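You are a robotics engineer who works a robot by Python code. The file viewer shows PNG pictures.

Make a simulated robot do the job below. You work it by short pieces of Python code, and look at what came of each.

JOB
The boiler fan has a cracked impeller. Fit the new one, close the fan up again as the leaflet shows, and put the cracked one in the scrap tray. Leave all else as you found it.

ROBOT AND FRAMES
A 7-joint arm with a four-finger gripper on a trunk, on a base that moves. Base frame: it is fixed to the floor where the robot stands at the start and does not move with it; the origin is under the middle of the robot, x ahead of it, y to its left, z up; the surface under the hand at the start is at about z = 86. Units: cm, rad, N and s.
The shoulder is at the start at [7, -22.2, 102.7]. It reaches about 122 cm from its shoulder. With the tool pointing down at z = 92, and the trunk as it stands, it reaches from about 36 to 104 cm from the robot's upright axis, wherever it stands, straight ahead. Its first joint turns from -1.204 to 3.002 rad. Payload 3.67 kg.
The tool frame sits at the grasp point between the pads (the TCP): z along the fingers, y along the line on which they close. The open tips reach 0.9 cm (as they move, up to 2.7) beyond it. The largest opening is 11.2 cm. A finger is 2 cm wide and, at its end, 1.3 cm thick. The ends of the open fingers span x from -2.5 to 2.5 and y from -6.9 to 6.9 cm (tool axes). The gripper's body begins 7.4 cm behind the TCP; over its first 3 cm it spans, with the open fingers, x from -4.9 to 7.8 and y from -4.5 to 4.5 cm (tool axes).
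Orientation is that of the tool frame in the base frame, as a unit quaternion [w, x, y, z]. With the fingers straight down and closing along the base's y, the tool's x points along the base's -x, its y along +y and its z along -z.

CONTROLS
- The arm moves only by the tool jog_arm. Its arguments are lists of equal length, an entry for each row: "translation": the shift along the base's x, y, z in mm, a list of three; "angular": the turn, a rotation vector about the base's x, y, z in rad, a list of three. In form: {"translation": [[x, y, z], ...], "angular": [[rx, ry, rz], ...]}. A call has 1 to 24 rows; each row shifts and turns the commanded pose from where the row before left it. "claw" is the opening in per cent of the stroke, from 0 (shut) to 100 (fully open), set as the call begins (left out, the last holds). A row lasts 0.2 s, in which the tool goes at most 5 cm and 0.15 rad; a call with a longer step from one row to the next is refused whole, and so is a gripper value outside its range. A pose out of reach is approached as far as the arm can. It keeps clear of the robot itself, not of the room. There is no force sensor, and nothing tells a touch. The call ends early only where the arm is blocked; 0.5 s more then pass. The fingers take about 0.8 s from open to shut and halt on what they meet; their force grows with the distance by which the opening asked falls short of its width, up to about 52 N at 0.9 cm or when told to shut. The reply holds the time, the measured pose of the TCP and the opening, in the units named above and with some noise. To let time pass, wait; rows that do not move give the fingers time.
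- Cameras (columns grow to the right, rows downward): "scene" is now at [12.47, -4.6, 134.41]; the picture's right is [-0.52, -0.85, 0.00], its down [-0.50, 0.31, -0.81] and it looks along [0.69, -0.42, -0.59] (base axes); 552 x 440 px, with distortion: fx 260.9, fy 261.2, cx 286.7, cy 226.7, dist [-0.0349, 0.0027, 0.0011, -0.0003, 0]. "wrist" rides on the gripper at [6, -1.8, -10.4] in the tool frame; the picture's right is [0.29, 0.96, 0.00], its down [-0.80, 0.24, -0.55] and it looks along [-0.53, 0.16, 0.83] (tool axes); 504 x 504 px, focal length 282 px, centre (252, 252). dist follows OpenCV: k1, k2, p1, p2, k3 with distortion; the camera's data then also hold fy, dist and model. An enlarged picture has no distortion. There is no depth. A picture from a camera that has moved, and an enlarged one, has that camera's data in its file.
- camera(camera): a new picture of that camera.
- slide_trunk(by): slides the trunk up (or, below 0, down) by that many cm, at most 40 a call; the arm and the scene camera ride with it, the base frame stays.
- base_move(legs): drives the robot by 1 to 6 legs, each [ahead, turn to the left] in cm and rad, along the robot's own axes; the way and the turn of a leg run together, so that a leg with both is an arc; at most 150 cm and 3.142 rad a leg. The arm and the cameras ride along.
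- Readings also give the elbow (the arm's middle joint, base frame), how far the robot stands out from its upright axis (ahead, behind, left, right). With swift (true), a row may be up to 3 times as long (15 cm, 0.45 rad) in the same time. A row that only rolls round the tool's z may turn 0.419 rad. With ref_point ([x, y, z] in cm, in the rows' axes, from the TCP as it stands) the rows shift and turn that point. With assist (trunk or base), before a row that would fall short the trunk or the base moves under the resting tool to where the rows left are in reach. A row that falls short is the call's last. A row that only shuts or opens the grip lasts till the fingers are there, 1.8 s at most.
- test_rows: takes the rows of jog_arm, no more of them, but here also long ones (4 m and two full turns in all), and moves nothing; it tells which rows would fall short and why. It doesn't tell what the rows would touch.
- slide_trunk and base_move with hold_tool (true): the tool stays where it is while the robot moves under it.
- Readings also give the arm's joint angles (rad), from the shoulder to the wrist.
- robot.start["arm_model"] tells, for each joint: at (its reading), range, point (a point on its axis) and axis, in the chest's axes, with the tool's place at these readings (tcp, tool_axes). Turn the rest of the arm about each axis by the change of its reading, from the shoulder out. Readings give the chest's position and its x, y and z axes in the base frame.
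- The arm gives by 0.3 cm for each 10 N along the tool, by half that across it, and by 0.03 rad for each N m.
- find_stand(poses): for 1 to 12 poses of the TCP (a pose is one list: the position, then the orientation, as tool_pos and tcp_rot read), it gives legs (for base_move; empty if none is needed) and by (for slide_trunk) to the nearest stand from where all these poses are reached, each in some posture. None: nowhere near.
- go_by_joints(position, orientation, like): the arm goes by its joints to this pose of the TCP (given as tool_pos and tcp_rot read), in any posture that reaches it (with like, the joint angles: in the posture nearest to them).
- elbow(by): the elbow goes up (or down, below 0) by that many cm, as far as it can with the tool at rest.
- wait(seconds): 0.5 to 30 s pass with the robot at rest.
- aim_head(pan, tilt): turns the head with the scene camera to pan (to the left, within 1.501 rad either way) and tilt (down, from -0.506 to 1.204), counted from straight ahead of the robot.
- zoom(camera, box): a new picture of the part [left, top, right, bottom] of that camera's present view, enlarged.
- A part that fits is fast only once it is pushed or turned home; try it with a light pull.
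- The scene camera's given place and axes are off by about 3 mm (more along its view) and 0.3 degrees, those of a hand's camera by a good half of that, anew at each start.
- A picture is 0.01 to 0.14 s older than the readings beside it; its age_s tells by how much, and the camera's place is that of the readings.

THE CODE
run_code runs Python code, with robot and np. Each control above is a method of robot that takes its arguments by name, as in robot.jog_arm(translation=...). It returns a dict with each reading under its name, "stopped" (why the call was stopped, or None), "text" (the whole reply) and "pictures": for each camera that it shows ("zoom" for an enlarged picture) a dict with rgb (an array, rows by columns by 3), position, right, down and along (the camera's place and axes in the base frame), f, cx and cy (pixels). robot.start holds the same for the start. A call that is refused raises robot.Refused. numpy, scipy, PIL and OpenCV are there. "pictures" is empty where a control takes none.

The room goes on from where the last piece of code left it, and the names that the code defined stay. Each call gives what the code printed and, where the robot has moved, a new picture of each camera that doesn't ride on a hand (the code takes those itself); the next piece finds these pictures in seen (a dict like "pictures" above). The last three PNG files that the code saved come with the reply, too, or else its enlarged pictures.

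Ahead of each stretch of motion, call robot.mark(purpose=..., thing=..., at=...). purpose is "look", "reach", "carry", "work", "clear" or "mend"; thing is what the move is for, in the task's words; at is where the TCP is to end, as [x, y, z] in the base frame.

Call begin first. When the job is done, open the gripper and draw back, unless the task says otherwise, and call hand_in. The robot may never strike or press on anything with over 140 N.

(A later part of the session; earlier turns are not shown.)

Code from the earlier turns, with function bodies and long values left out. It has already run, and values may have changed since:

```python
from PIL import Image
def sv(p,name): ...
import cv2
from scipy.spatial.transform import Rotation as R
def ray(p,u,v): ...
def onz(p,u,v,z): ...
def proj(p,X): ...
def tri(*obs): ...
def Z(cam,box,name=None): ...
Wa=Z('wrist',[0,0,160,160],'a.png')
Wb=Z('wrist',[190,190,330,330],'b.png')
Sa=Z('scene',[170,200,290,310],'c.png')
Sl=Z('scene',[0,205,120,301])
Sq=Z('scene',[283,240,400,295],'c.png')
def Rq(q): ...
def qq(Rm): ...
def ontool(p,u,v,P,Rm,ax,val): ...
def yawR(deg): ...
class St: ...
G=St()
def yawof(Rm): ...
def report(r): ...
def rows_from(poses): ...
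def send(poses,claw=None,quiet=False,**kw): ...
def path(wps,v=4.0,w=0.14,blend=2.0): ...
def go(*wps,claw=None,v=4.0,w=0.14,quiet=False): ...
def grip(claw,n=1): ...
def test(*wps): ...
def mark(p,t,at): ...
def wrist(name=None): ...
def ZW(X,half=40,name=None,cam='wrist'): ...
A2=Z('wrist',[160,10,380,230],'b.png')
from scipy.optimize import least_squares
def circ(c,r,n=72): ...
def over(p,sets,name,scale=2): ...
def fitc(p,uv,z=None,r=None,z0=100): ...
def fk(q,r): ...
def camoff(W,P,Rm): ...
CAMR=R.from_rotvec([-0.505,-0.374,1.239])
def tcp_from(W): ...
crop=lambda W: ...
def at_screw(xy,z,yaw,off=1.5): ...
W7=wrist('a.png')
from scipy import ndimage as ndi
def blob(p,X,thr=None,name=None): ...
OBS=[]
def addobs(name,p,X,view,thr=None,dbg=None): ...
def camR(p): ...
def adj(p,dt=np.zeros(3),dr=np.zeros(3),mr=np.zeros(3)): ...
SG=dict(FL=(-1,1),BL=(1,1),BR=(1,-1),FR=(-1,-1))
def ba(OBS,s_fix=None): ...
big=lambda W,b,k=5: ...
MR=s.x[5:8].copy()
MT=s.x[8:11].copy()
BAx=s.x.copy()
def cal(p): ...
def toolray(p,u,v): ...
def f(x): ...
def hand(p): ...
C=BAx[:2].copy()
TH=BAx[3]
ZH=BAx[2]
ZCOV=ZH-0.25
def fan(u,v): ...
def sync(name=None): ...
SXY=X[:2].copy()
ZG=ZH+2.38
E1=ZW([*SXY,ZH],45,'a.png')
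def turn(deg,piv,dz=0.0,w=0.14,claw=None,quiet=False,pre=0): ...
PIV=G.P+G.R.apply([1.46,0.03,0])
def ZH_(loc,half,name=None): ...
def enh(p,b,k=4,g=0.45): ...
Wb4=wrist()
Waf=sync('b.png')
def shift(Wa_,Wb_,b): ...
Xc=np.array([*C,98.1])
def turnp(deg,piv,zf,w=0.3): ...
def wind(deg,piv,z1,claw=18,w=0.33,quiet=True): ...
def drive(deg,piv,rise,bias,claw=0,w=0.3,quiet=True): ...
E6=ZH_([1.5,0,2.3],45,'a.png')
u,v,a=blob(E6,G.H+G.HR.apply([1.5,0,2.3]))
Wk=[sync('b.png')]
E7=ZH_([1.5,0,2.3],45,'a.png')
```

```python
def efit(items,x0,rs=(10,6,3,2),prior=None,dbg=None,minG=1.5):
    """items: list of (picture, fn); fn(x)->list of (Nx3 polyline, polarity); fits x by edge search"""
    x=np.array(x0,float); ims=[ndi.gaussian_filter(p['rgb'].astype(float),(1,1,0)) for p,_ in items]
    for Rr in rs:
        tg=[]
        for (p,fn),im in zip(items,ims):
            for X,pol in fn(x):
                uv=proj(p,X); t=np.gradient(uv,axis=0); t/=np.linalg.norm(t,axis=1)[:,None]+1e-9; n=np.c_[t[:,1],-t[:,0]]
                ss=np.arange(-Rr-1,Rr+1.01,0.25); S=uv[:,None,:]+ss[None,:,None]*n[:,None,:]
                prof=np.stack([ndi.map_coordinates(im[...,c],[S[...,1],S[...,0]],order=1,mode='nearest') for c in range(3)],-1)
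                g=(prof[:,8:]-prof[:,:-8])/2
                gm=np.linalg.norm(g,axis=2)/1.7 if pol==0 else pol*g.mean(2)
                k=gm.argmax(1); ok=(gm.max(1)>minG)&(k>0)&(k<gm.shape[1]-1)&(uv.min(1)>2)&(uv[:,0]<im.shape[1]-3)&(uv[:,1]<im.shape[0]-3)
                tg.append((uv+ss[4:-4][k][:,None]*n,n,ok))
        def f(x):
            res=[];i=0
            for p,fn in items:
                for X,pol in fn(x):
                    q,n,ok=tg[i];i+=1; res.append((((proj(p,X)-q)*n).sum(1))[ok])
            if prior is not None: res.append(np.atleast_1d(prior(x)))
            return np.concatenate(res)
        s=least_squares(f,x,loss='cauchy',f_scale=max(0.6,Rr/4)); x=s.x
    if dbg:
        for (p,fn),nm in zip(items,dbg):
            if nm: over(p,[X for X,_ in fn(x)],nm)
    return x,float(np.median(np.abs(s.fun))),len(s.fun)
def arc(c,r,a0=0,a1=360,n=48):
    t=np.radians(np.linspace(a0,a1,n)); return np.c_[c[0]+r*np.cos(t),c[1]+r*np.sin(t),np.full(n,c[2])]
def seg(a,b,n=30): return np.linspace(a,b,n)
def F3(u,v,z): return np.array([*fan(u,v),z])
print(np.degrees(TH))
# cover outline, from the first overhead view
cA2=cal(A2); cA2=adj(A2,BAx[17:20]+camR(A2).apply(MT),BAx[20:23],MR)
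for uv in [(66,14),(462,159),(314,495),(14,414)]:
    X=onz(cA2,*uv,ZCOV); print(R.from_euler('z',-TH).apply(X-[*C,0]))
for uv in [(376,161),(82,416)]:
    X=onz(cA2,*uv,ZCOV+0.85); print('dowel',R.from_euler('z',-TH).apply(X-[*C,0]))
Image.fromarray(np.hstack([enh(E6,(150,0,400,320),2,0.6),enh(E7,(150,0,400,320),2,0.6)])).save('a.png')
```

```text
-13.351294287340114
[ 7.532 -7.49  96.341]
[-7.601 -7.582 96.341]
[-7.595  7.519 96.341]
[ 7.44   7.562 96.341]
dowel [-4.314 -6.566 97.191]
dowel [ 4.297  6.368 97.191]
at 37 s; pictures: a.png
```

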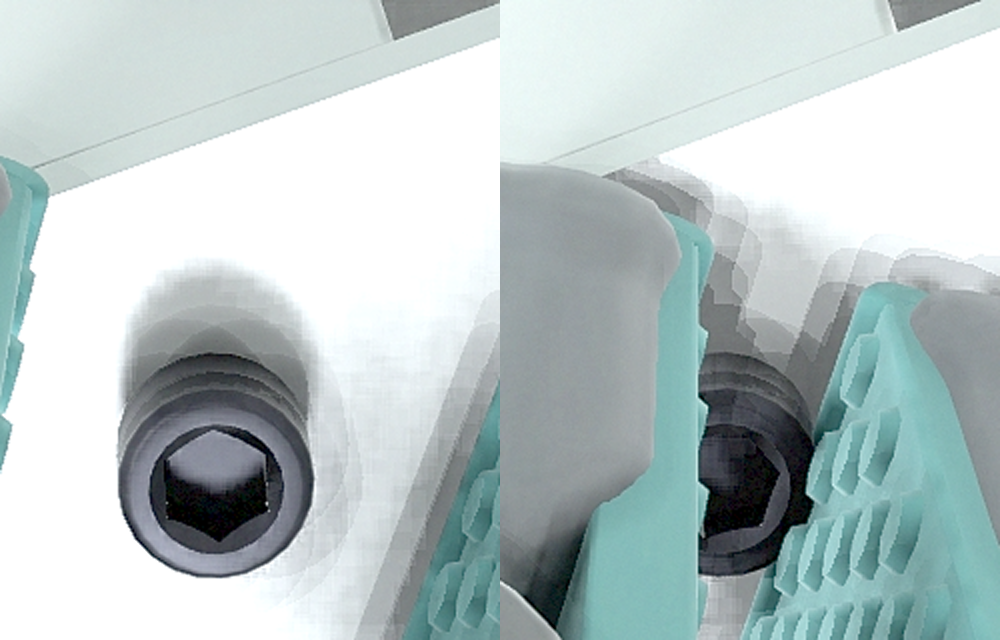

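```python
def edge_v(p,u,v0,v1,pol=1,wd=3):
    g=p['rgb'].astype(float).mean(2)[v0:v1,u-wd:u+wd+1].mean(1); d=pol*ndi.gaussian_filter1d(g,1,order=1); k=int(d[1:-1].argmax())+1
    return v0+k+0.5*(d[k-1]-d[k+1])/(d[k-1]-2*d[k]+d[k+1])
def metric(E): 
    a=edge_v(E,264,265,320);b=edge_v(E,300,20,85,wd=0); return a,b,a-b
print(metric(E6),metric(E7))
NT=dict(FL=675/360); Es=[E7]
def stroke(k,piv,zg,deg=360,bias=0.3):
    r=wind(-deg,piv,zg)
    if r['stopped']: return r
    r=drive(deg,piv,0.08*deg/360,bias,quiet=False); NT[k]+=deg/360
    return r
stroke('FL',PIV,ZG+0.06)
Wk.append(sync()); E=ZH_([1.5,0,2.3],45,'a.png'); Es.append(E); print(NT,metric(E),shift(Wk[-2],Wk[-1],(365,195,490,310)))
```

```text
(np.float64(288.1732866125767), np.float64(53.69154318614882), np.float64(234.4817434264279)) (np.float64(287.3555435361454), np.float64(50.65367407946774), np.float64(236.70186945667763))
t 47.0 P [56.44 -8.83 99.15] dP [-0.114 -0.147 -0.261] dR [-0.007  0.002  0.004] yaw -139.8 open 0.72 j [2.194, 0.726, 1.267, 2.142, -1.117, -1.447, -2.531] 
hand [56.386 -8.824 99.042] -cmd [-0.168 -0.141 -0.369] -read [-0.054  0.006 -0.108] dR [-0.002 -0.     0.004]
{'FL': 2.875} (np.float64(292.3787808504863), np.float64(52.93205763244535), np.float64(239.44672321804094)) (array([-2.128,  0.965], dtype=float32), 0.9894161184849467)
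at 47 s; pictures: scene, a.png
```

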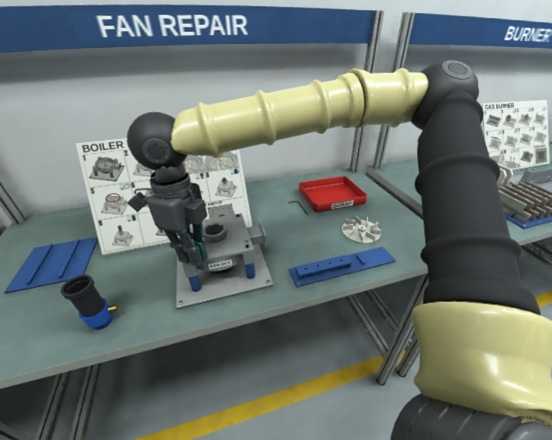

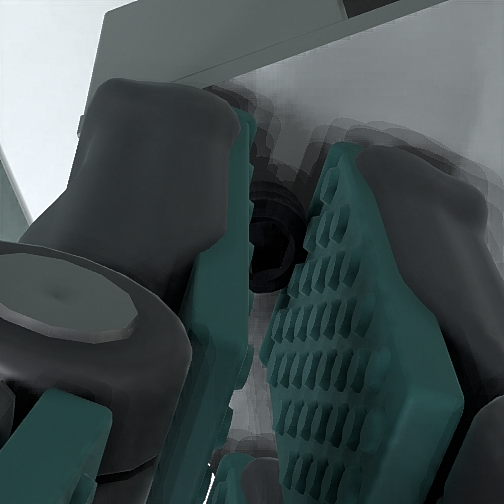

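```python
for i in range(3):
    r=stroke('FL',PIV,ZG+0.08*(NT['FL']-1))
    if r['stopped']: break
    Wk.append(sync()); E=ZH_([1.5,0,2.3],45,'a.png'); Es.append(E); m=metric(E); print(NT,m)
    if abs(m[2]-metric(Es[-2])[2]-2.6)>3: break
```

```text
t 57.2 P [56.46 -8.84 99.09] dP [-0.094 -0.157 -0.411] dR [-0.003  0.003  0.002] yaw -139.9 open 0.82 j [2.176, 0.73, 1.288, 2.14, -1.122, -1.461, -2.52] 
hand [56.355 -8.933 99.009] -cmd [-0.199 -0.25  -0.492] -read [-0.105 -0.093 -0.081] dR [-0.004  0.003  0.001]
{'FL': 3.875} (np.float64(297.63553593202636), np.float64(53.442002035181), np.float64(244.19353389684537))
t 67.8 P [56.56 -8.82 99.36] dP [ 0.006 -0.137 -0.221] dR [ 0.001 -0.002 -0.   ] yaw -140.0 open 0.84 j [2.18, 0.733, 1.286, 2.14, -1.122, -1.456, -2.522] 
hand [56.403 -8.812 99.153] -cmd [-0.151 -0.129 -0.428] -read [-0.157  0.008 -0.207] dR [ 0.005 -0.001 -0.001]
{'FL': 4.875} (np.float64(307.00544966987945), np.float64(50.3932405637311), np.float64(256.6122091061484))
at 68 s; pictures: scene, a.png
```

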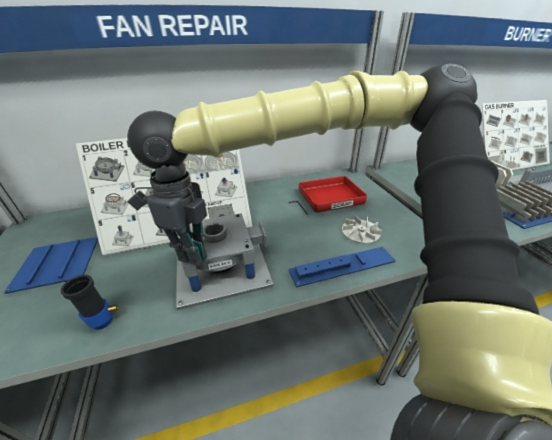

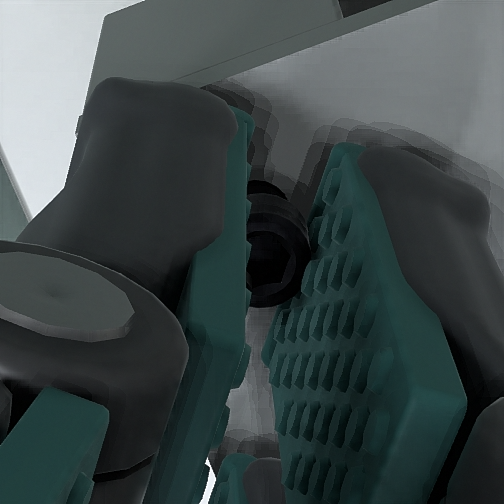

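```python
Image.fromarray(np.hstack([enh(E,(210,150,330,330),3,0.5) for E in Es[-4:]])).save('a.png')
print(shift(Wk[-2],Wk[-1],(365,195,490,310)),shift(Wk[-3],Wk[-2],(365,195,490,310)))
ZW([*SXY,ZH+.5],18,'b.png',cam='scene');
```

```text
(array([-1.87 , -1.171], dtype=float32), 0.9924483977412301) (array([ 0.863, -0.425], dtype=float32), 0.9872681931195242)
at 68 s; pictures: a.png, b.png
```

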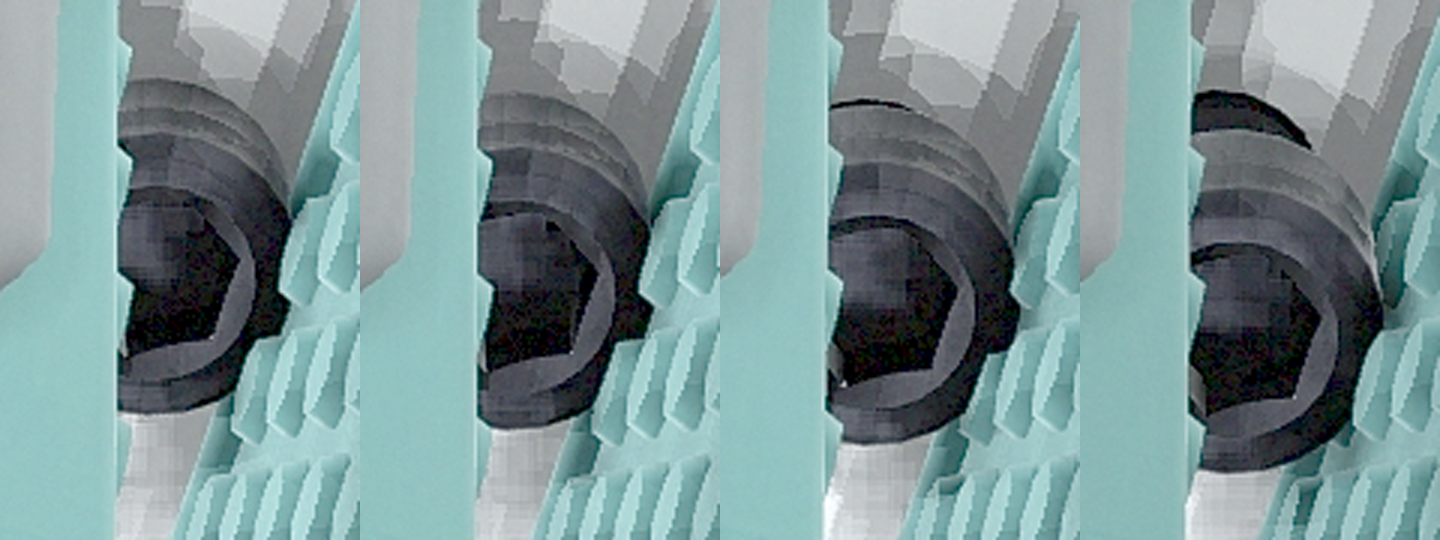

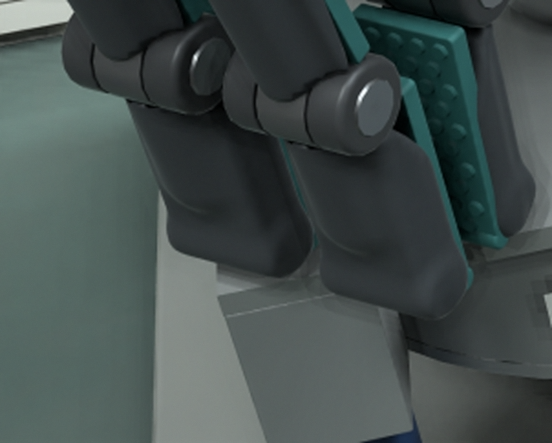

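```python
r=send([(G.P+[0,0,0.2],G.R),(G.P+[0,0,0.4],G.R)])
Wk.append(sync()); E=ZH_([1.5,0,2.3],45,'a.png'); Es.append(E); print(metric(E),shift(Wk[-2],Wk[-1],(365,195,490,310)))
ZW([*SXY,ZH+.5],18,'b.png',cam='scene');
```

```text
t 68.5 P [56.47 -8.96 99.66] dP [-0.084 -0.277 -0.321] dR [ 0.003 -0.001 -0.005] yaw -140.3 open 0.84 j [2.183, 0.733, 1.288, 2.138, -1.115, -1.457, -2.522] 
hand [56.442 -8.938 99.62 ] -cmd [-0.112 -0.255 -0.361] -read [-0.028  0.022 -0.04 ] dR [ 0.002  0.    -0.006]
(np.float64(306.37803634206296), np.float64(34.35252983044541), np.float64(272.02550651161755)) (array([-3.217, -4.127], dtype=float32), 0.9894645400469544)
at 68 s; pictures: scene, a.png, b.png
```

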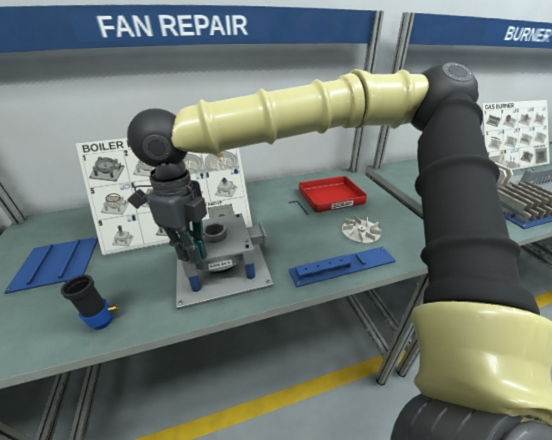

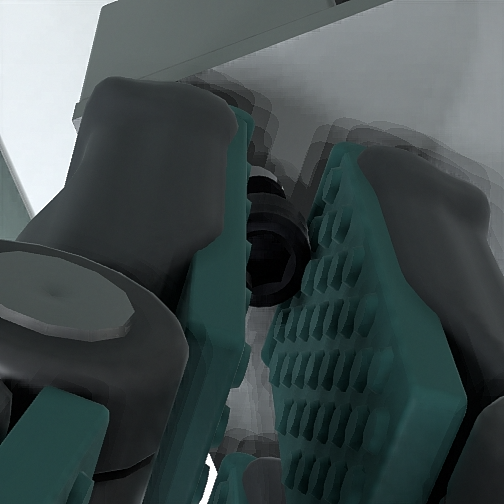

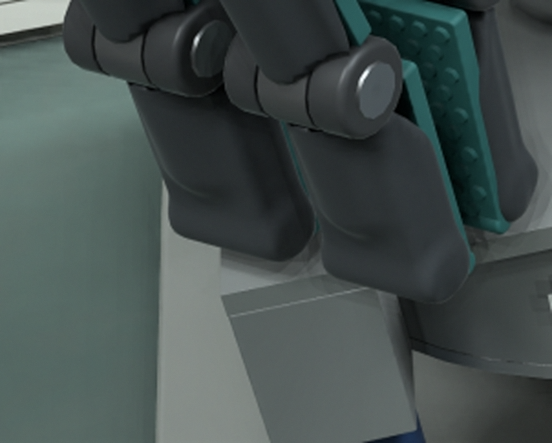

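```python
print(G.last['chest position'],G.last['robot x, y, heading'])
YF=np.degrees(TH)
hv=at_screw([48.4,-32.0],94.3,YF+180)
test((G.P+[0,0,3],G.R),([50,-27,102],yawR(180)),hv,at_screw([48.4,-32.0],91,YF+180),at_screw([46.2,-41.4],91,YF+180))
G.P[2]-=0.33
mark('carry','front left cover screw',hv[0])
r=go((G.P+[0,0,2.6],None),v=1.5)
sync();ZW([*SXY,ZH+2],18,'b.png',cam='scene');ZH_([1.5,0,2.3],45,'a.png');
```

```text
[0.05, 0.02, 102.75] [0.08, -0.1, -0.004]
every row is in reach
t 69.6 P [ 56.42  -8.78 102.29] dP [-0.134 -0.097  0.039] dR [ 0.003 -0.001 -0.005] yaw -140.3 open 0.84 j [2.206, 0.73, 1.314, 2.114, -1.08, -1.492, -2.531] 
hand [ 56.458  -8.837 102.123] -cmd [-0.097 -0.154 -0.128] -read [ 0.038 -0.057 -0.167] dR [ 0.003  0.    -0.006]
at 70 s; pictures: scene, b.png, a.png
```

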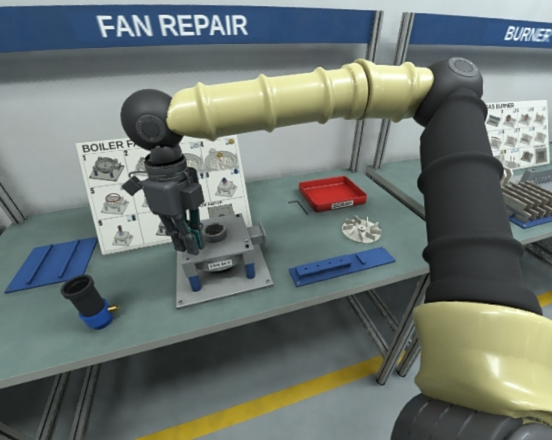

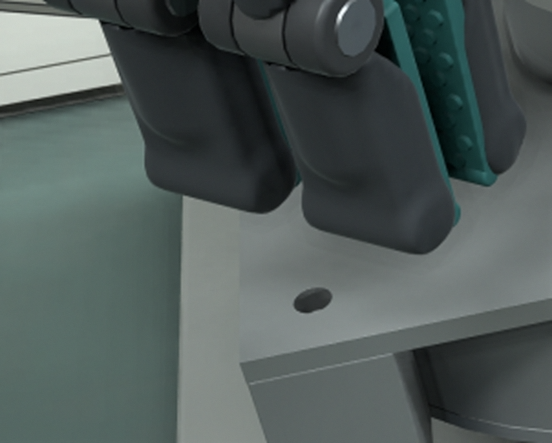

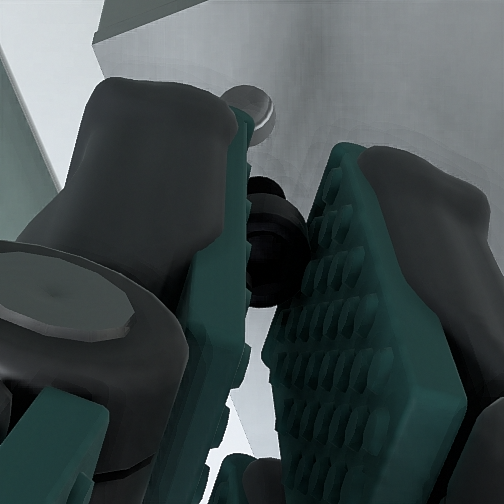

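```python
r=go(([50,-25,102],yawR(182)),(hv[0]+[0,0,3],hv[1]),hv)
sync('c.png');H1=ZH_([1.5,0,3.5],60,'a.png');SH1=ZW([47.5,-35,90],35,'b.png',cam='scene')
```

```text
t 72.5 P [ 46.88 -31.5   94.15] dP [-0.061  0.154 -0.15 ] dR [-0.004  0.004 -0.006] yaw 166.3 open 0.84 j [2.358, 1.299, 1.072, 2.398, -1.243, -1.613, -1.85] 
hand [ 46.847 -31.425  94.092] -cmd [-0.094  0.229 -0.208] -read [-0.033  0.075 -0.058] dR [-0.004  0.003 -0.007]
at 72 s; pictures: scene, c.png, a.png, b.png
```

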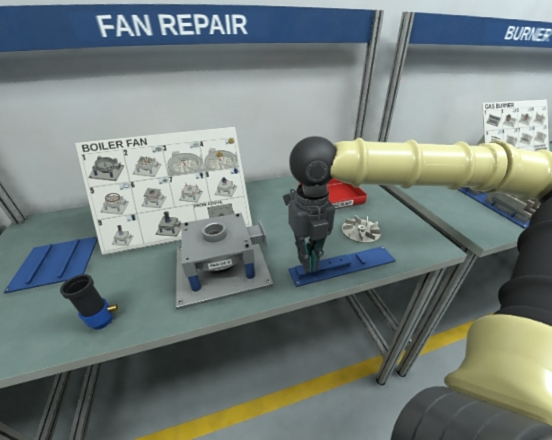

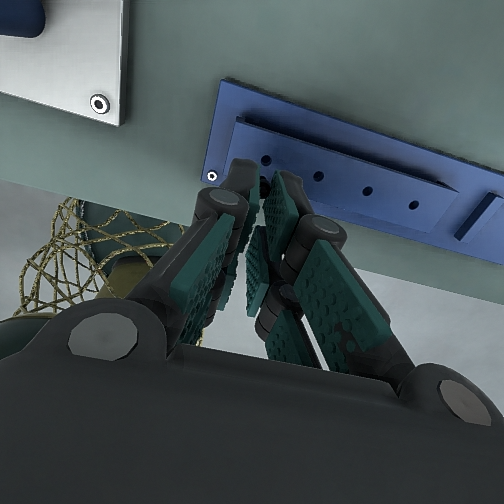

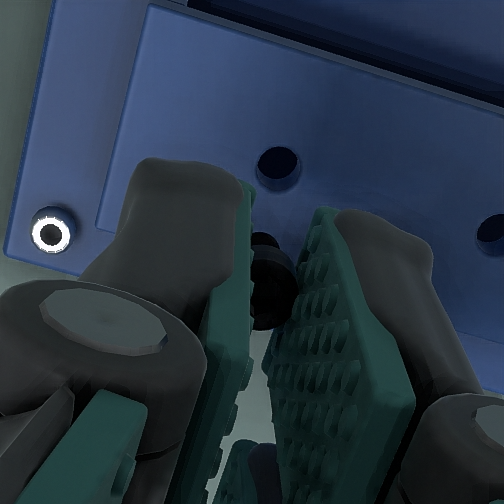

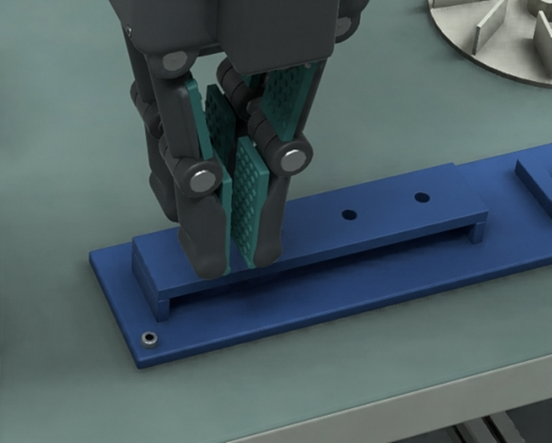

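```python
H2=Z('wrist',[300,140,440,280],'a.png')
H3=Z('wrist',[70,75,130,135],'b.png')
Image.fromarray(cv2.resize(Sq['rgb'][160:320,30:330],None,fx=4,fy=4,interpolation=cv2.INTER_CUBIC)).save('c.png')
```

```text
at 72 s; pictures: a.png, b.png, c.png
```

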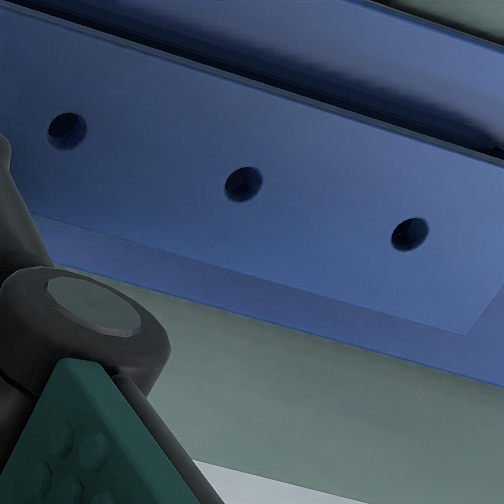

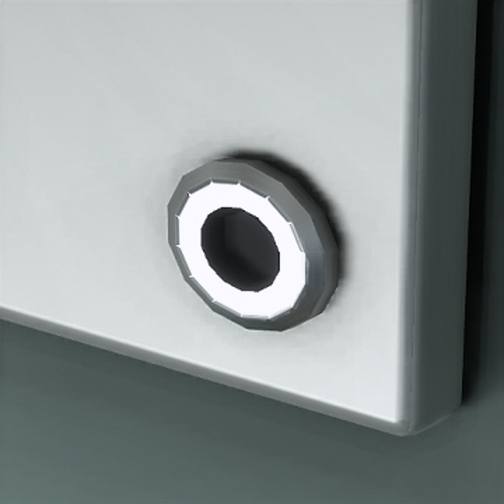

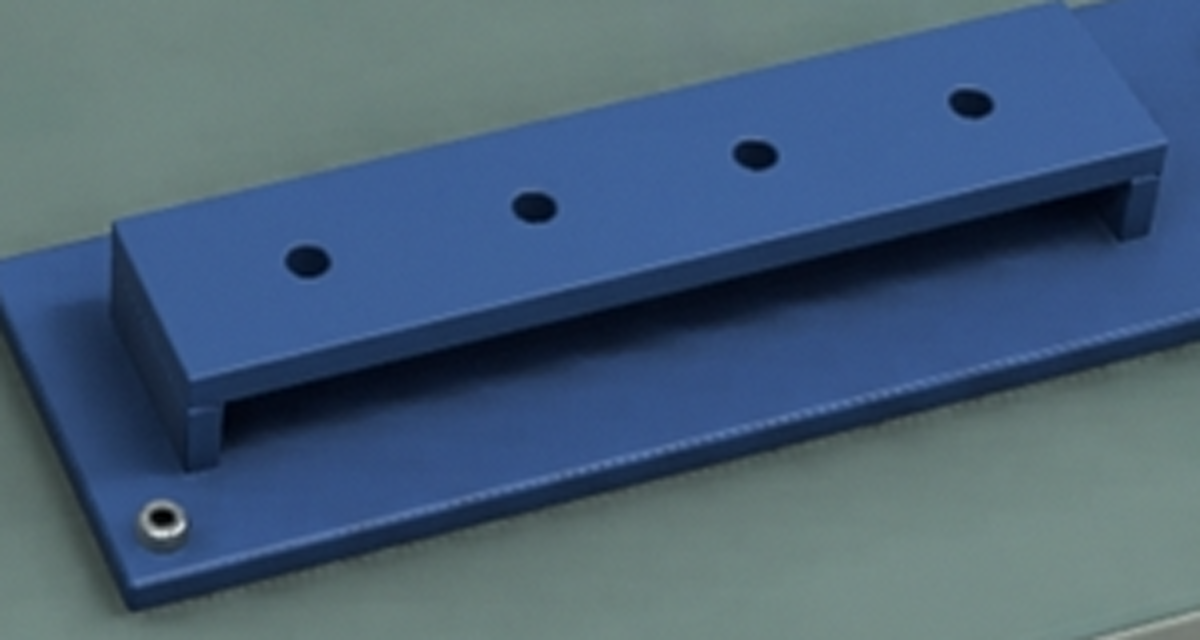

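```python
def darkc(p,u,v,rad):
    g=p['rgb'].astype(float).mean(2); y,x=np.mgrid[:g.shape[0],:g.shape[1]]; m=np.hypot(x-u,y-v)<rad
    lo=g[m].min(); hi=np.percentile(g[m],85); w=np.clip((0.5*(hi+lo)-g),0,None)*m; return (w*x).sum()/w.sum(),(w*y).sum()/w.sum()
def holefit(p,u,v,z,r):
    X=onz(p,u,v,z); x,e,n=efit([(p,lambda x:[(arc([x[0],x[1],z],x[2]),0)])],[X[0],X[1],r],rs=(4,2,2),minG=0.5); return proj(p,[x[0],x[1],z])[0],x[2]
GO=[(o[0],o[1],o[2],o[3],o[4]) for o in OBS]
for k,(u,v) in dict(FL=(106,233),BL=(102,97),BR=(309,62),FR=(348,185)).items():
    uu,vv,a=blob(Sa,onz(Sa,u,v,96.6),60); GO.append((k,Sa,uu,vv,'S')); print(k,uu,vv,a)
for k,p,u,v,vw in [('h1',H1,279,168,4),('h2',H2,67,131,4),('h3',H2,244,184,4),('h4',H2,409,234,4),('h1',Sq,106.6,225,'S'),('h2',Sq,163.3,211.5,'S'),('h3',Sq,218.5,198.4,'S'),('h4',Sq,272.4,185.6,'S')]:
    uv,rr=holefit(p,u,v,88.5,0.3); print(k,uv,rr); GO.append((k,p,*uv,vw))
for k,p,u,v,vw,rad in [('bFR',H3,240.5,249,4,0),('bFR',A2,462,107,1,7),('bFR',Sa,432,324,'S',4),('bFL',Wa,388,32,0,8),('bFL',Sa,77,409,'S',4),('bFL',W7,230,71,3,3),('bBL',W7,451,143,3,3),('bBL',Sa,78,191,'S',4),('r1',H1,51,235,4,12),('r1',Sq,70.2,289,'S',3),('p1',Wb,444,230,0,4),('p1',Sl,38,378,'S',4),('p2',Wb,42,316,0,4),('p2',Sl,440,152,'S',3)]:
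    uv=darkc(p,u,v,rad) if rad else (u,v); print(k,np.round(uv,1)); GO.append((k,p,*uv,vw))
def gba(GO):
    views=sorted(set(o[4] for o in GO),key=str); nv=len(views); names=sorted(set(o[0] for o in GO if o[0] not in SG))
    X0=[tri(*[(o[1],o[2],o[3]) for o in GO if o[0]==n])[0] for n in names]; k0=11+6*nv
    def f(x):
        cx,cy,cz,th,s=x[:5]; mr=x[5:8]; mt=x[8:11]; res=[]
        for name,p,u,v,vw in GO:
            k=11+6*views.index(vw)
            q=adj(p,x[k:k+3],x[k+3:k+6]) if vw=='S' else adj(p,x[k:k+3]+camR(p).apply(mt),x[k+3:k+6],mr)
            if name in SG: X=np.array([cx,cy,cz])+R.from_euler('z',th).apply([SG[name][0]*s/2,SG[name][1]*s/2,0])
            else: j=k0+3*names.index(name); X=x[j:j+3]
            res+=list((proj(q,X)[0]-[u,v])/np.hypot(0.6,p['f']*0.0004))
        res+=list(mr/0.003)+list(mt/0.17)
        for i,vw in enumerate(views): k=11+6*i; res+=list(x[k:k+3]/(0.35 if vw=='S' else 0.08))+list(x[k+3:k+6]/(0.005 if vw=='S' else 0.0012))
        return np.array(res)
    s=least_squares(f,np.r_[BAx[:11],np.zeros(6*nv),np.ravel(X0)],loss='soft_l1',f_scale=2)
    print(s.x[:5],s.x[5:8],s.x[8:11]); VW={vw:s.x[11+6*i:17+6*i] for i,vw in enumerate(views)}; PT={n:s.x[k0+3*i:k0+3*i+3] for i,n in enumerate(names)}
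    for k in VW: print(k,VW[k])
    for k in PT: print(k,PT[k])
    print(np.round(s.fun[:2*len(GO)],1)); return s.x,VW,PT
GX,VW,PT=gba(GO)
```

```text
FL 106.04 233.53 200.0
BL 102.68888888888888 97.6 135.0
BR 309.13157894736844 62.07017543859649 114.0
FR 346.7544910179641 184.4011976047904 167.0
h1 [278.074 169.594] 0.30391567922651797
h2 [ 66.569 131.115] 0.3089442912058126
h3 [242.862 184.222] 0.3041395867333156
h4 [409.276 234.205] 0.3045176152144579
h1 [106.501 224.984] 0.2862429019614957
h2 [163.115 211.474] 0.27885813188037717
h3 [218.398 198.337] 0.28355803903851806
h4 [272.24  185.442] 0.2834198136056161
bFR [240.5 249. ]
bFR [461.9 107.7]
bFR [431.2 322.7]
bFL [386.8  32. ]
bFL [ 76.4 408.1]
bFL [229.3  70.2]
bBL [452.  142.8]
bBL [ 78.1 190.7]
r1 [ 50.2 236.4]
r1 [ 70.2 288.9]
p1 [444.1 230.9]
p1 [ 36.9 377.1]
p2 [ 42.5 316.1]
p2 [439.3 150.7]
[ 62.38  -15.431  96.585  -0.234  12.756] [-0.003 -0.003  0.001] [-0.005  0.028 -0.001]
0 [-0.005  0.033 -0.034  0.001  0.    -0.   ]
1 [ 0.021 -0.018  0.022 -0.    -0.     0.001]
2 [-0.006  0.006  0.013  0.     0.    -0.001]
3 [-0.015 -0.017 -0.026 -0.001  0.001 -0.   ]
4 [ 0.003  0.005  0.029 -0.     0.     0.   ]
S [ 0.059 -0.166 -0.069  0.005  0.005  0.004]
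bBL [73.619 -7.897 87.643]
bFL [55.423 -3.501 87.491]
bFR [ 50.831 -22.932  87.369]
h1 [ 48.601 -32.129  88.454]
h2 [ 47.857 -35.235  88.453]
h3 [ 47.108 -38.33   88.451]
h4 [ 46.363 -41.429  88.456]
p1 [80.856 31.603 87.194]
p2 [92.359 12.937 87.166]
r1 [ 47.018 -28.874  86.994]
[-0.4  0.4  0.4 -0.2  1.3  0.1  0.5  0.1 -0.7 -0.2 -0.6  0.1 -0.1  0.3
  0.1 -0.2  0.9  0.4 -0.1 -0.7 -1.1  0.2  0.4 -0.2  0.6  0.3 -0.2 -0.1
  0.1 -0.4 -0.  -0.  -0.  -0.   0.   0.   0.   0.   0.  -0.   0.  -0.
 -0.1  0.1 -0.1  0.1 -0.   0.  -0.  -0.2 -0.1  0.1  0.4 -0.4 -0.5 -0.
  0.6  0.9 -0.  -0.   0.  -0.  -0.  -0.   0.2 -0.   0.   0.   0.  -0.
 -0.3  0.1 -0.3  0.3]
at 72 s; pictures: none, as the robot has not moved
```

```python
MR=GX[5:8].copy(); MT=GX[8:11].copy()
q=least_squares(f,[6,-1.8,0,0,.9,2.5]); print(q.x,np.abs(q.fun).max()); CO=np.array([q.x[0],q.x[1],-10.35])
C=GX[:2].copy(); ZH=GX[2]; TH=GX[3]; SIDE=GX[4]; ZCOV=ZH-.25; SC={k:fan(SG[k][0]*SIDE/2,SG[k][1]*SIDE/2) for k in SG}; ZR=88.455
def hp(p):
    c=cal(p); Rt=camR(p)*CAMR.inv(); q=dict(c)
    for k in ('right','down','along'): q[k]=Rt.inv().apply(c[k])
    q['position']=CO.copy(); return q
def bright(p,g=0.5,k=2.2):
    q=dict(p); q['rgb']=(np.clip(p['rgb']/255*k,0,1)**g*255).astype(np.uint8); return q
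def screw_in_hand(zt,x0=1.45,name=None,E=None):
    if E is None: E=ZH_([1.5,0,2.5],24)
    h=bright(hp(E))
    def m(x): return [(arc([x[0],x[1],zt],0.42,120,215,24),0),(arc([x[0]+x[2]*.5,x[1],zt+.5],0.425,-15,60,20),0),(arc([x[0]+x[2]*1.25,x[1],zt+1.25],0.25,-35,50,20),0)]
    x,e,n=efit([(h,m)],[x0,0,0],rs=(14,8,4,3),dbg=[name]); print('screw in hand',x,e,n); return x
x=screw_in_hand(1.76,name='a.png')
```

```text
[ 6.022 -1.798  0.02   0.017  0.716  2.472] 0.04635939942452261
screw in hand [1.32  0.061 0.111] 0.44026211340036936 36
at 72 s; pictures: a.png
```

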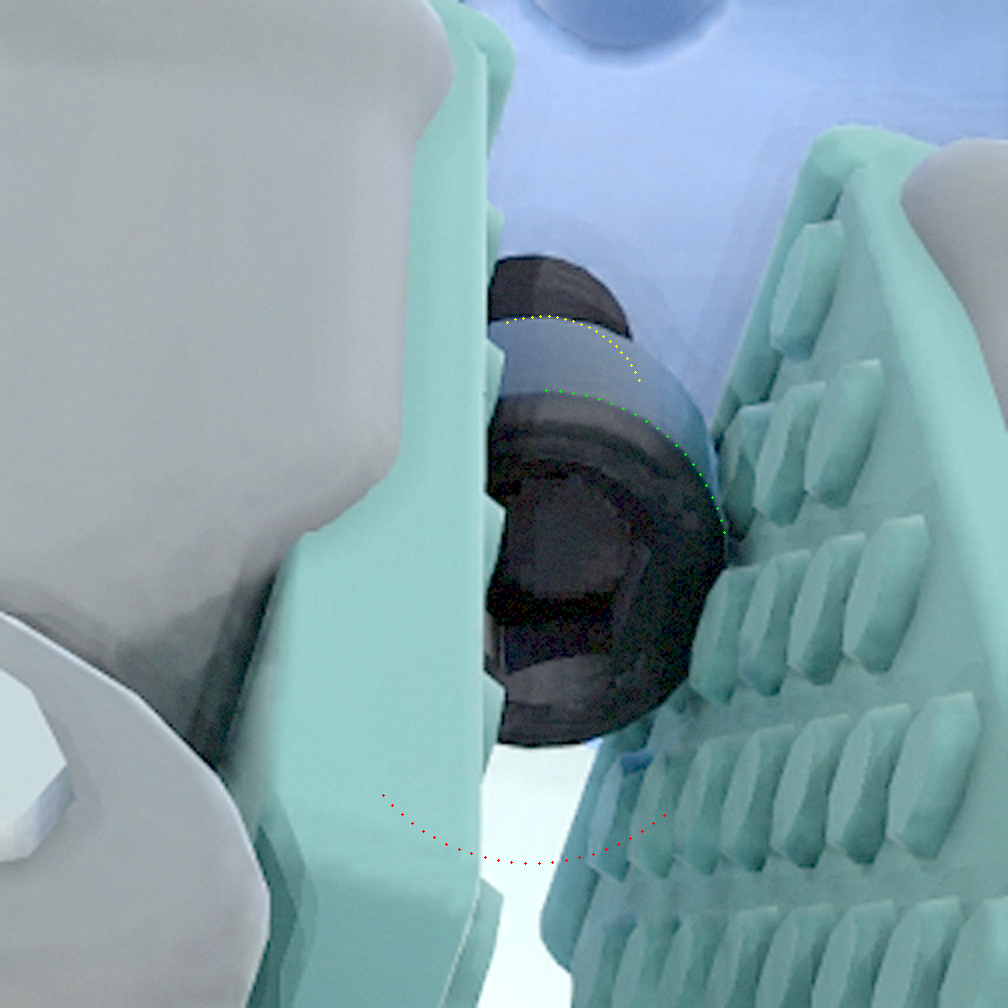

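```python
def screw_in_hand(zt,name=None,E=None,L=1.25):
    if E is None: E=ZH_([1.5,0,2.5],24)
    h=bright(hp(E))
    def m(x): return [(arc([x[0],x[1],zt+.03],0.42,125,185,24),0),(arc([x[0]+x[2]*.5,x[1],zt+.5],0.425,5,70,20),0),(arc([x[0]+x[2]*L,x[1],zt+L],0.25,-10,70,20),0)]
    g=ndi.gaussian_filter(h['rgb'].astype(float),(1.5,1.5,0)); gm=np.sqrt((np.gradient(g,axis=0)**2+np.gradient(g,axis=1)**2).sum(2))
    best=max([(sum(np.mean(np.sqrt(ndi.map_coordinates(gm,proj(h,X).T[::-1],order=1))) for X,_ in m([a,b,0])),a,b) for a in np.arange(1.0,2.4,0.015) for b in np.arange(-.08,.12,.02)])
    x,e,n=efit([(h,m)],[best[1],best[2],0],rs=(8,4,3),dbg=[name]); print('screw in hand',x,e,n,'tip',x[0]+x[2]*L); return x
x=screw_in_hand(1.76,name='a.png')
```

```text
screw in hand [ 1.57  -0.01   0.016] 0.22858277115677106 48 tip 1.5893303355473414
at 72 s; pictures: a.png
```

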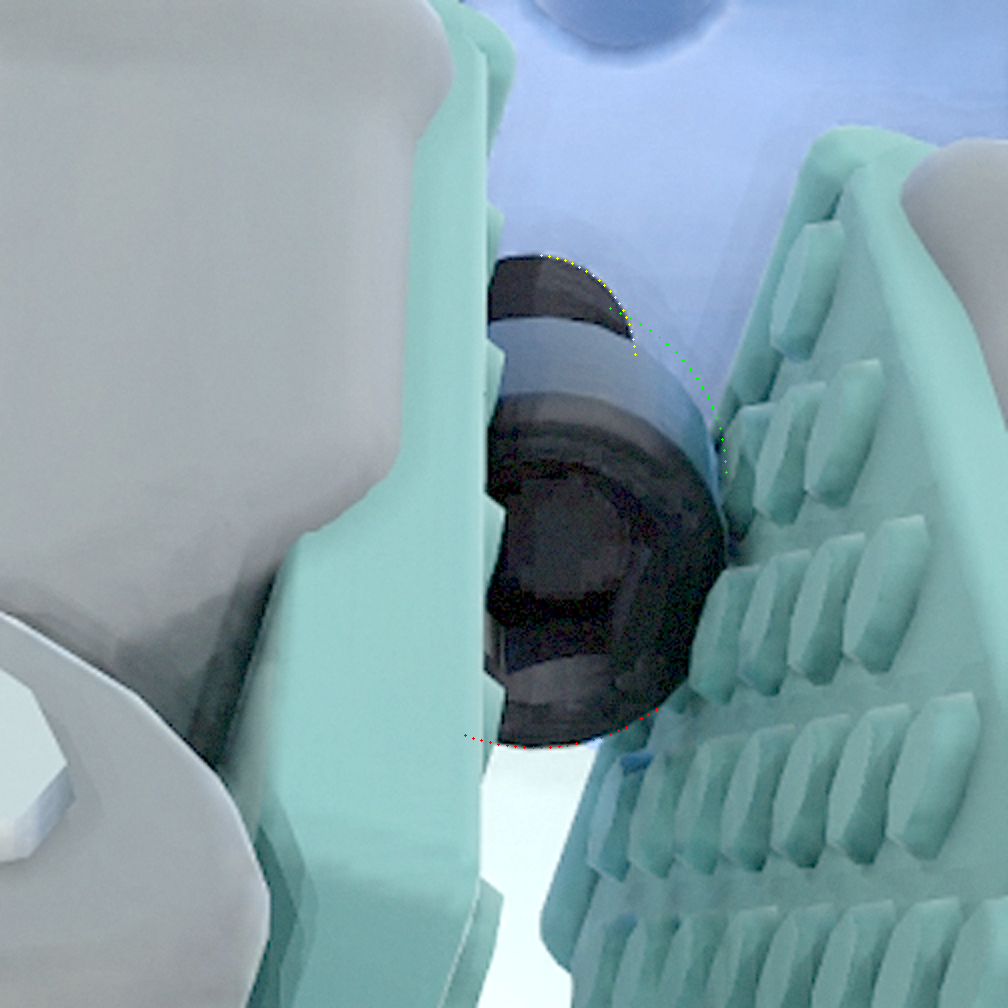

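```python
def locate(circles,half=22,dbg=None,rs=(14,7,3,2),zs=0.3,proc=lambda p:p,extra=()):
    """circles: (centre,r[,a0,a1]) known in the world; gives the hand's true pose relative to them"""
    items=[]
    for c in circles:
        p=proc(cal(ZW(np.array(c[0]),half)))
        items.append((p,lambda x,c=c:[(arc(np.array(c[0])-x,c[1],*c[2:]),0)]))
    items+=list(extra)
    x,e,n=efit(items,[0,0,0],rs=rs,prior=lambda x:x/np.array([.3,.3,zs]),dbg=dbg,minG=0.6)
    W=wrist(); P,Rt=hand(W); G.H=P+x; G.HR=Rt; print('locate dt',x,'err',round(e,2),n,'hand',G.H,'-cmd',G.H-G.P,'dR',(Rt*G.R.inv()).as_rotvec()); return G.H
RH=[np.array([*PT['h%d'%i][:2],ZR]) for i in (1,2,3,4)]
locate([(h,0.305) for h in RH],dbg=['a.png',None,None,'b.png'])
TIP=np.array([1.59,0,3.0])
def aim(tip,target):
    """commanded position that puts the hand point tip on target"""
    return G.P+np.array(target)-(G.H+G.HR.apply(tip))
p=aim(TIP,RH[0]+[0,0,0.4]); print(p)
mark('carry','front left cover screw',p-[0,0,0.8])
r=go((p,None),v=1.5)
locate([(h,0.305) for h in RH[1:]],dbg=['a.png'])
print(G.H+G.HR.apply(TIP)-RH[0]); E=ZH_([1.5,0,2.5],24); sv(bright(E),'b.png')
```

```text
locate dt [0.002 0.015 0.03 ] err 0.57 139 hand [ 46.858 -31.41   94.138] -cmd [-0.082  0.244 -0.162] dR [-0.004  0.003 -0.007]
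[ 47.149 -31.983  92.021]
t 74.2 P [ 46.9  -32.03  92.13] dP [-0.249 -0.047  0.109] dR [-0.002  0.004 -0.006] yaw 166.3 open 0.84 j [2.335, 1.312, 1.045, 2.409, -1.286, -1.59, -1.857] 
locate dt [-0.076  0.011 -0.072] err 0.63 31 hand [ 46.911 -31.97   91.802] -cmd [-0.238  0.013 -0.219] dR [-0.003  0.004 -0.005]
[-0.159 -0.226  0.342]
at 74 s; pictures: scene, a.png, b.png
```

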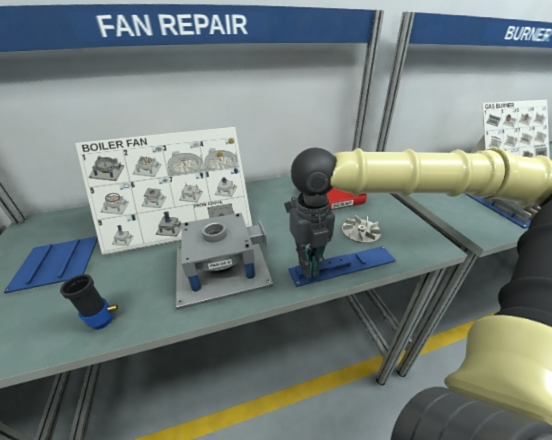

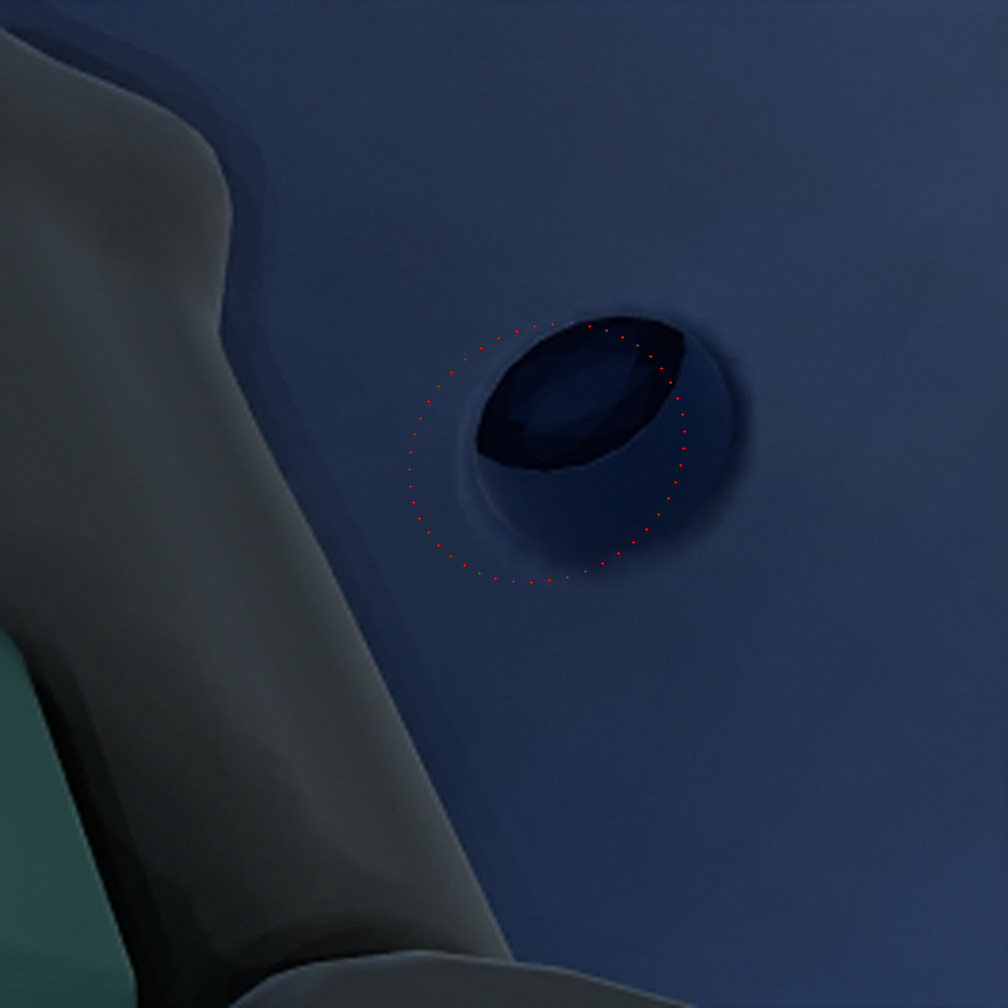

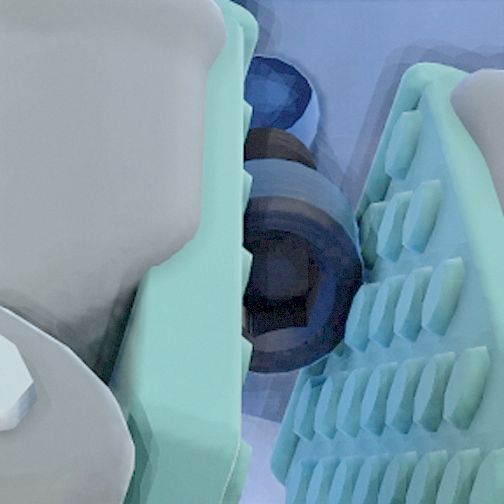

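```python
def coarse(items,rng=(.35,.35,.3),step=(.025,.025,.075),x0=np.zeros(3),sg=2.0):
    pre=[]
    for p,fn in items:
        g=ndi.gaussian_filter(p['rgb'].astype(float),(sg,sg,0)); gx=np.gradient(g,axis=1); gy=np.gradient(g,axis=0)
        for j,(X,pol) in enumerate(fn(x0)):
            uv=proj(p,X); t=np.gradient(uv,axis=0); t/=np.linalg.norm(t,axis=1)[:,None]+1e-9
            J=np.stack([(proj(p,fn(x0+0.1*e)[j][0])-uv)/0.1 for e in np.eye(len(x0))],-1); pre.append((gx,gy,uv,np.c_[t[:,1],-t[:,0]],J,pol))
    Gd=np.stack(np.meshgrid(*[np.arange(-r,r+1e-6,s) for r,s in zip(rng,step)],indexing='ij'),-1).reshape(-1,len(x0)); sc=np.zeros(len(Gd))
    for gx,gy,uv,n,J,pol in pre:
        U=np.rint(uv[None]+np.einsum('nij,gj->gni',J,Gd)).astype(int); H,Wd=gx.shape[:2]; ok=(U[...,0]>=0)&(U[...,0]<Wd)&(U[...,1]>=0)&(U[...,1]<H); u=U[...,0].clip(0,Wd-1); v=U[...,1].clip(0,H-1)
        d=gx[v,u]*n[None,:,0,None]+gy[v,u]*n[None,:,1,None]
        d=np.linalg.norm(d,axis=2) if pol==0 else np.clip(pol*d.mean(2),0,None)
        sc+=(np.sqrt(np.minimum(d,6))*ok).sum(1)
    return x0+Gd[sc.argmax()]
def mosaic(items,x,name):
    ims=[]
    for p,fn in items:
        im=p['rgb'].copy()
        for X,_ in fn(x):
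            for u,v in proj(p,X):
                if 0<=u<im.shape[1] and 0<=v<im.shape[0]: cv2.circle(im,(int(round(u)),int(round(v))),1,(255,0,0),-1)
        ims.append(cv2.resize(im,(420,420),interpolation=cv2.INTER_AREA))
    while len(ims)>3 and len(ims)%3: ims.append(np.zeros_like(ims[0]))
    Image.fromarray(np.vstack([np.hstack(ims[i:i+3]) for i in range(0,len(ims),3)])).save(name)
def locate(circles,half=35,dbg=None,zs=0.1,proc=bright,extra=(),rng=(.35,.35,.3)):
    items=[]
    for c in circles:
        p=proc(cal(ZW(np.array(c[0]),half)))
        items.append((p,lambda x,c=c:[(arc(np.array(c[0])-x,c[1],*c[2:]),0)]))
    items+=list(extra)
    x=coarse(items,rng)
    x,e,n=efit(items,x,rs=(5,3,2),prior=lambda x:x/np.array([.3,.3,zs]),minG=0.5)
    if dbg: mosaic(items,x,dbg)
    W=wrist(); P,Rt=hand(W); G.H=P+x; G.HR=Rt; print('locate dt',x,'err',round(e,2),n,'hand',G.H,'-cmd',G.H-G.P,'dR',(Rt*G.R.inv()).as_rotvec()); return G.H
locate([(RH[0],0.305,-60,70)]+[(h,0.305) for h in RH[1:]]+[(PT['r1'],0.15)],dbg='a.png')
print(G.H+G.HR.apply(TIP)-RH[0])
```

```text
locate dt [-0.01   0.209  0.172] err 0.52 180 hand [ 46.977 -31.772  92.046] -cmd [-0.172  0.211  0.025] dR [-0.003  0.004 -0.005]
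[-0.092 -0.028  0.586]
at 74 s; pictures: a.png
```

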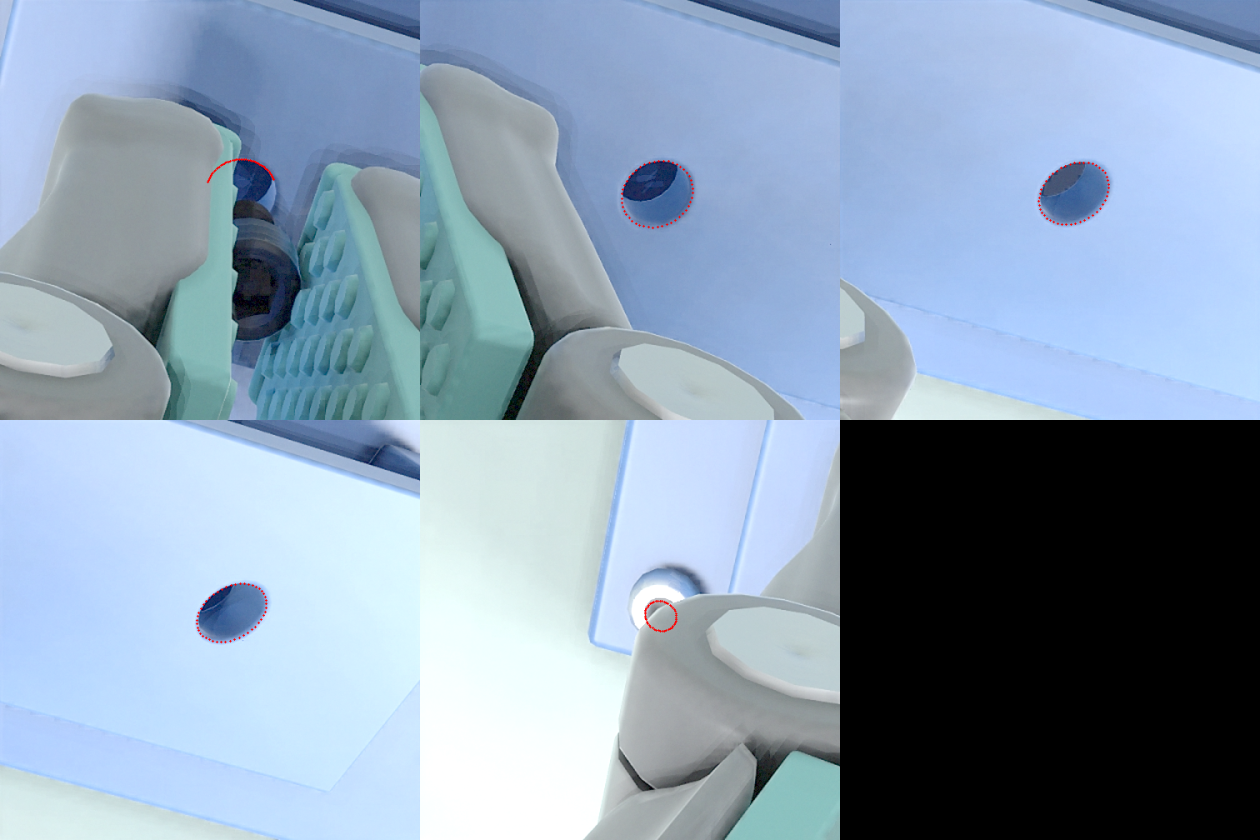

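```python
r=go((aim(TIP,RH[0]+[0,0,0.12]),None))
locate([(RH[0],0.305,-20,60)]+[(h,0.305) for h in RH[1:]],dbg='a.png')
print(G.H+G.HR.apply(TIP)-RH[0]); E=ZH_([1.5,0,2.5],24); sv(bright(E),'b.png')
```

```text
t 74.9 P [ 47.07 -31.94  91.53] dP [-0.171  0.015 -0.025] dR [-0.002  0.004 -0.006] yaw 166.3 open 0.84 j [2.33, 1.314, 1.038, 2.409, -1.295, -1.583, -1.859] 
locate dt [0.004 0.104 0.096] err 0.63 165 hand [ 47.076 -31.827  91.676] -cmd [-0.165  0.128  0.121] dR [-0.001  0.004 -0.005]
[ 0.008 -0.075  0.215]
at 75 s; pictures: scene, a.png, b.png
```

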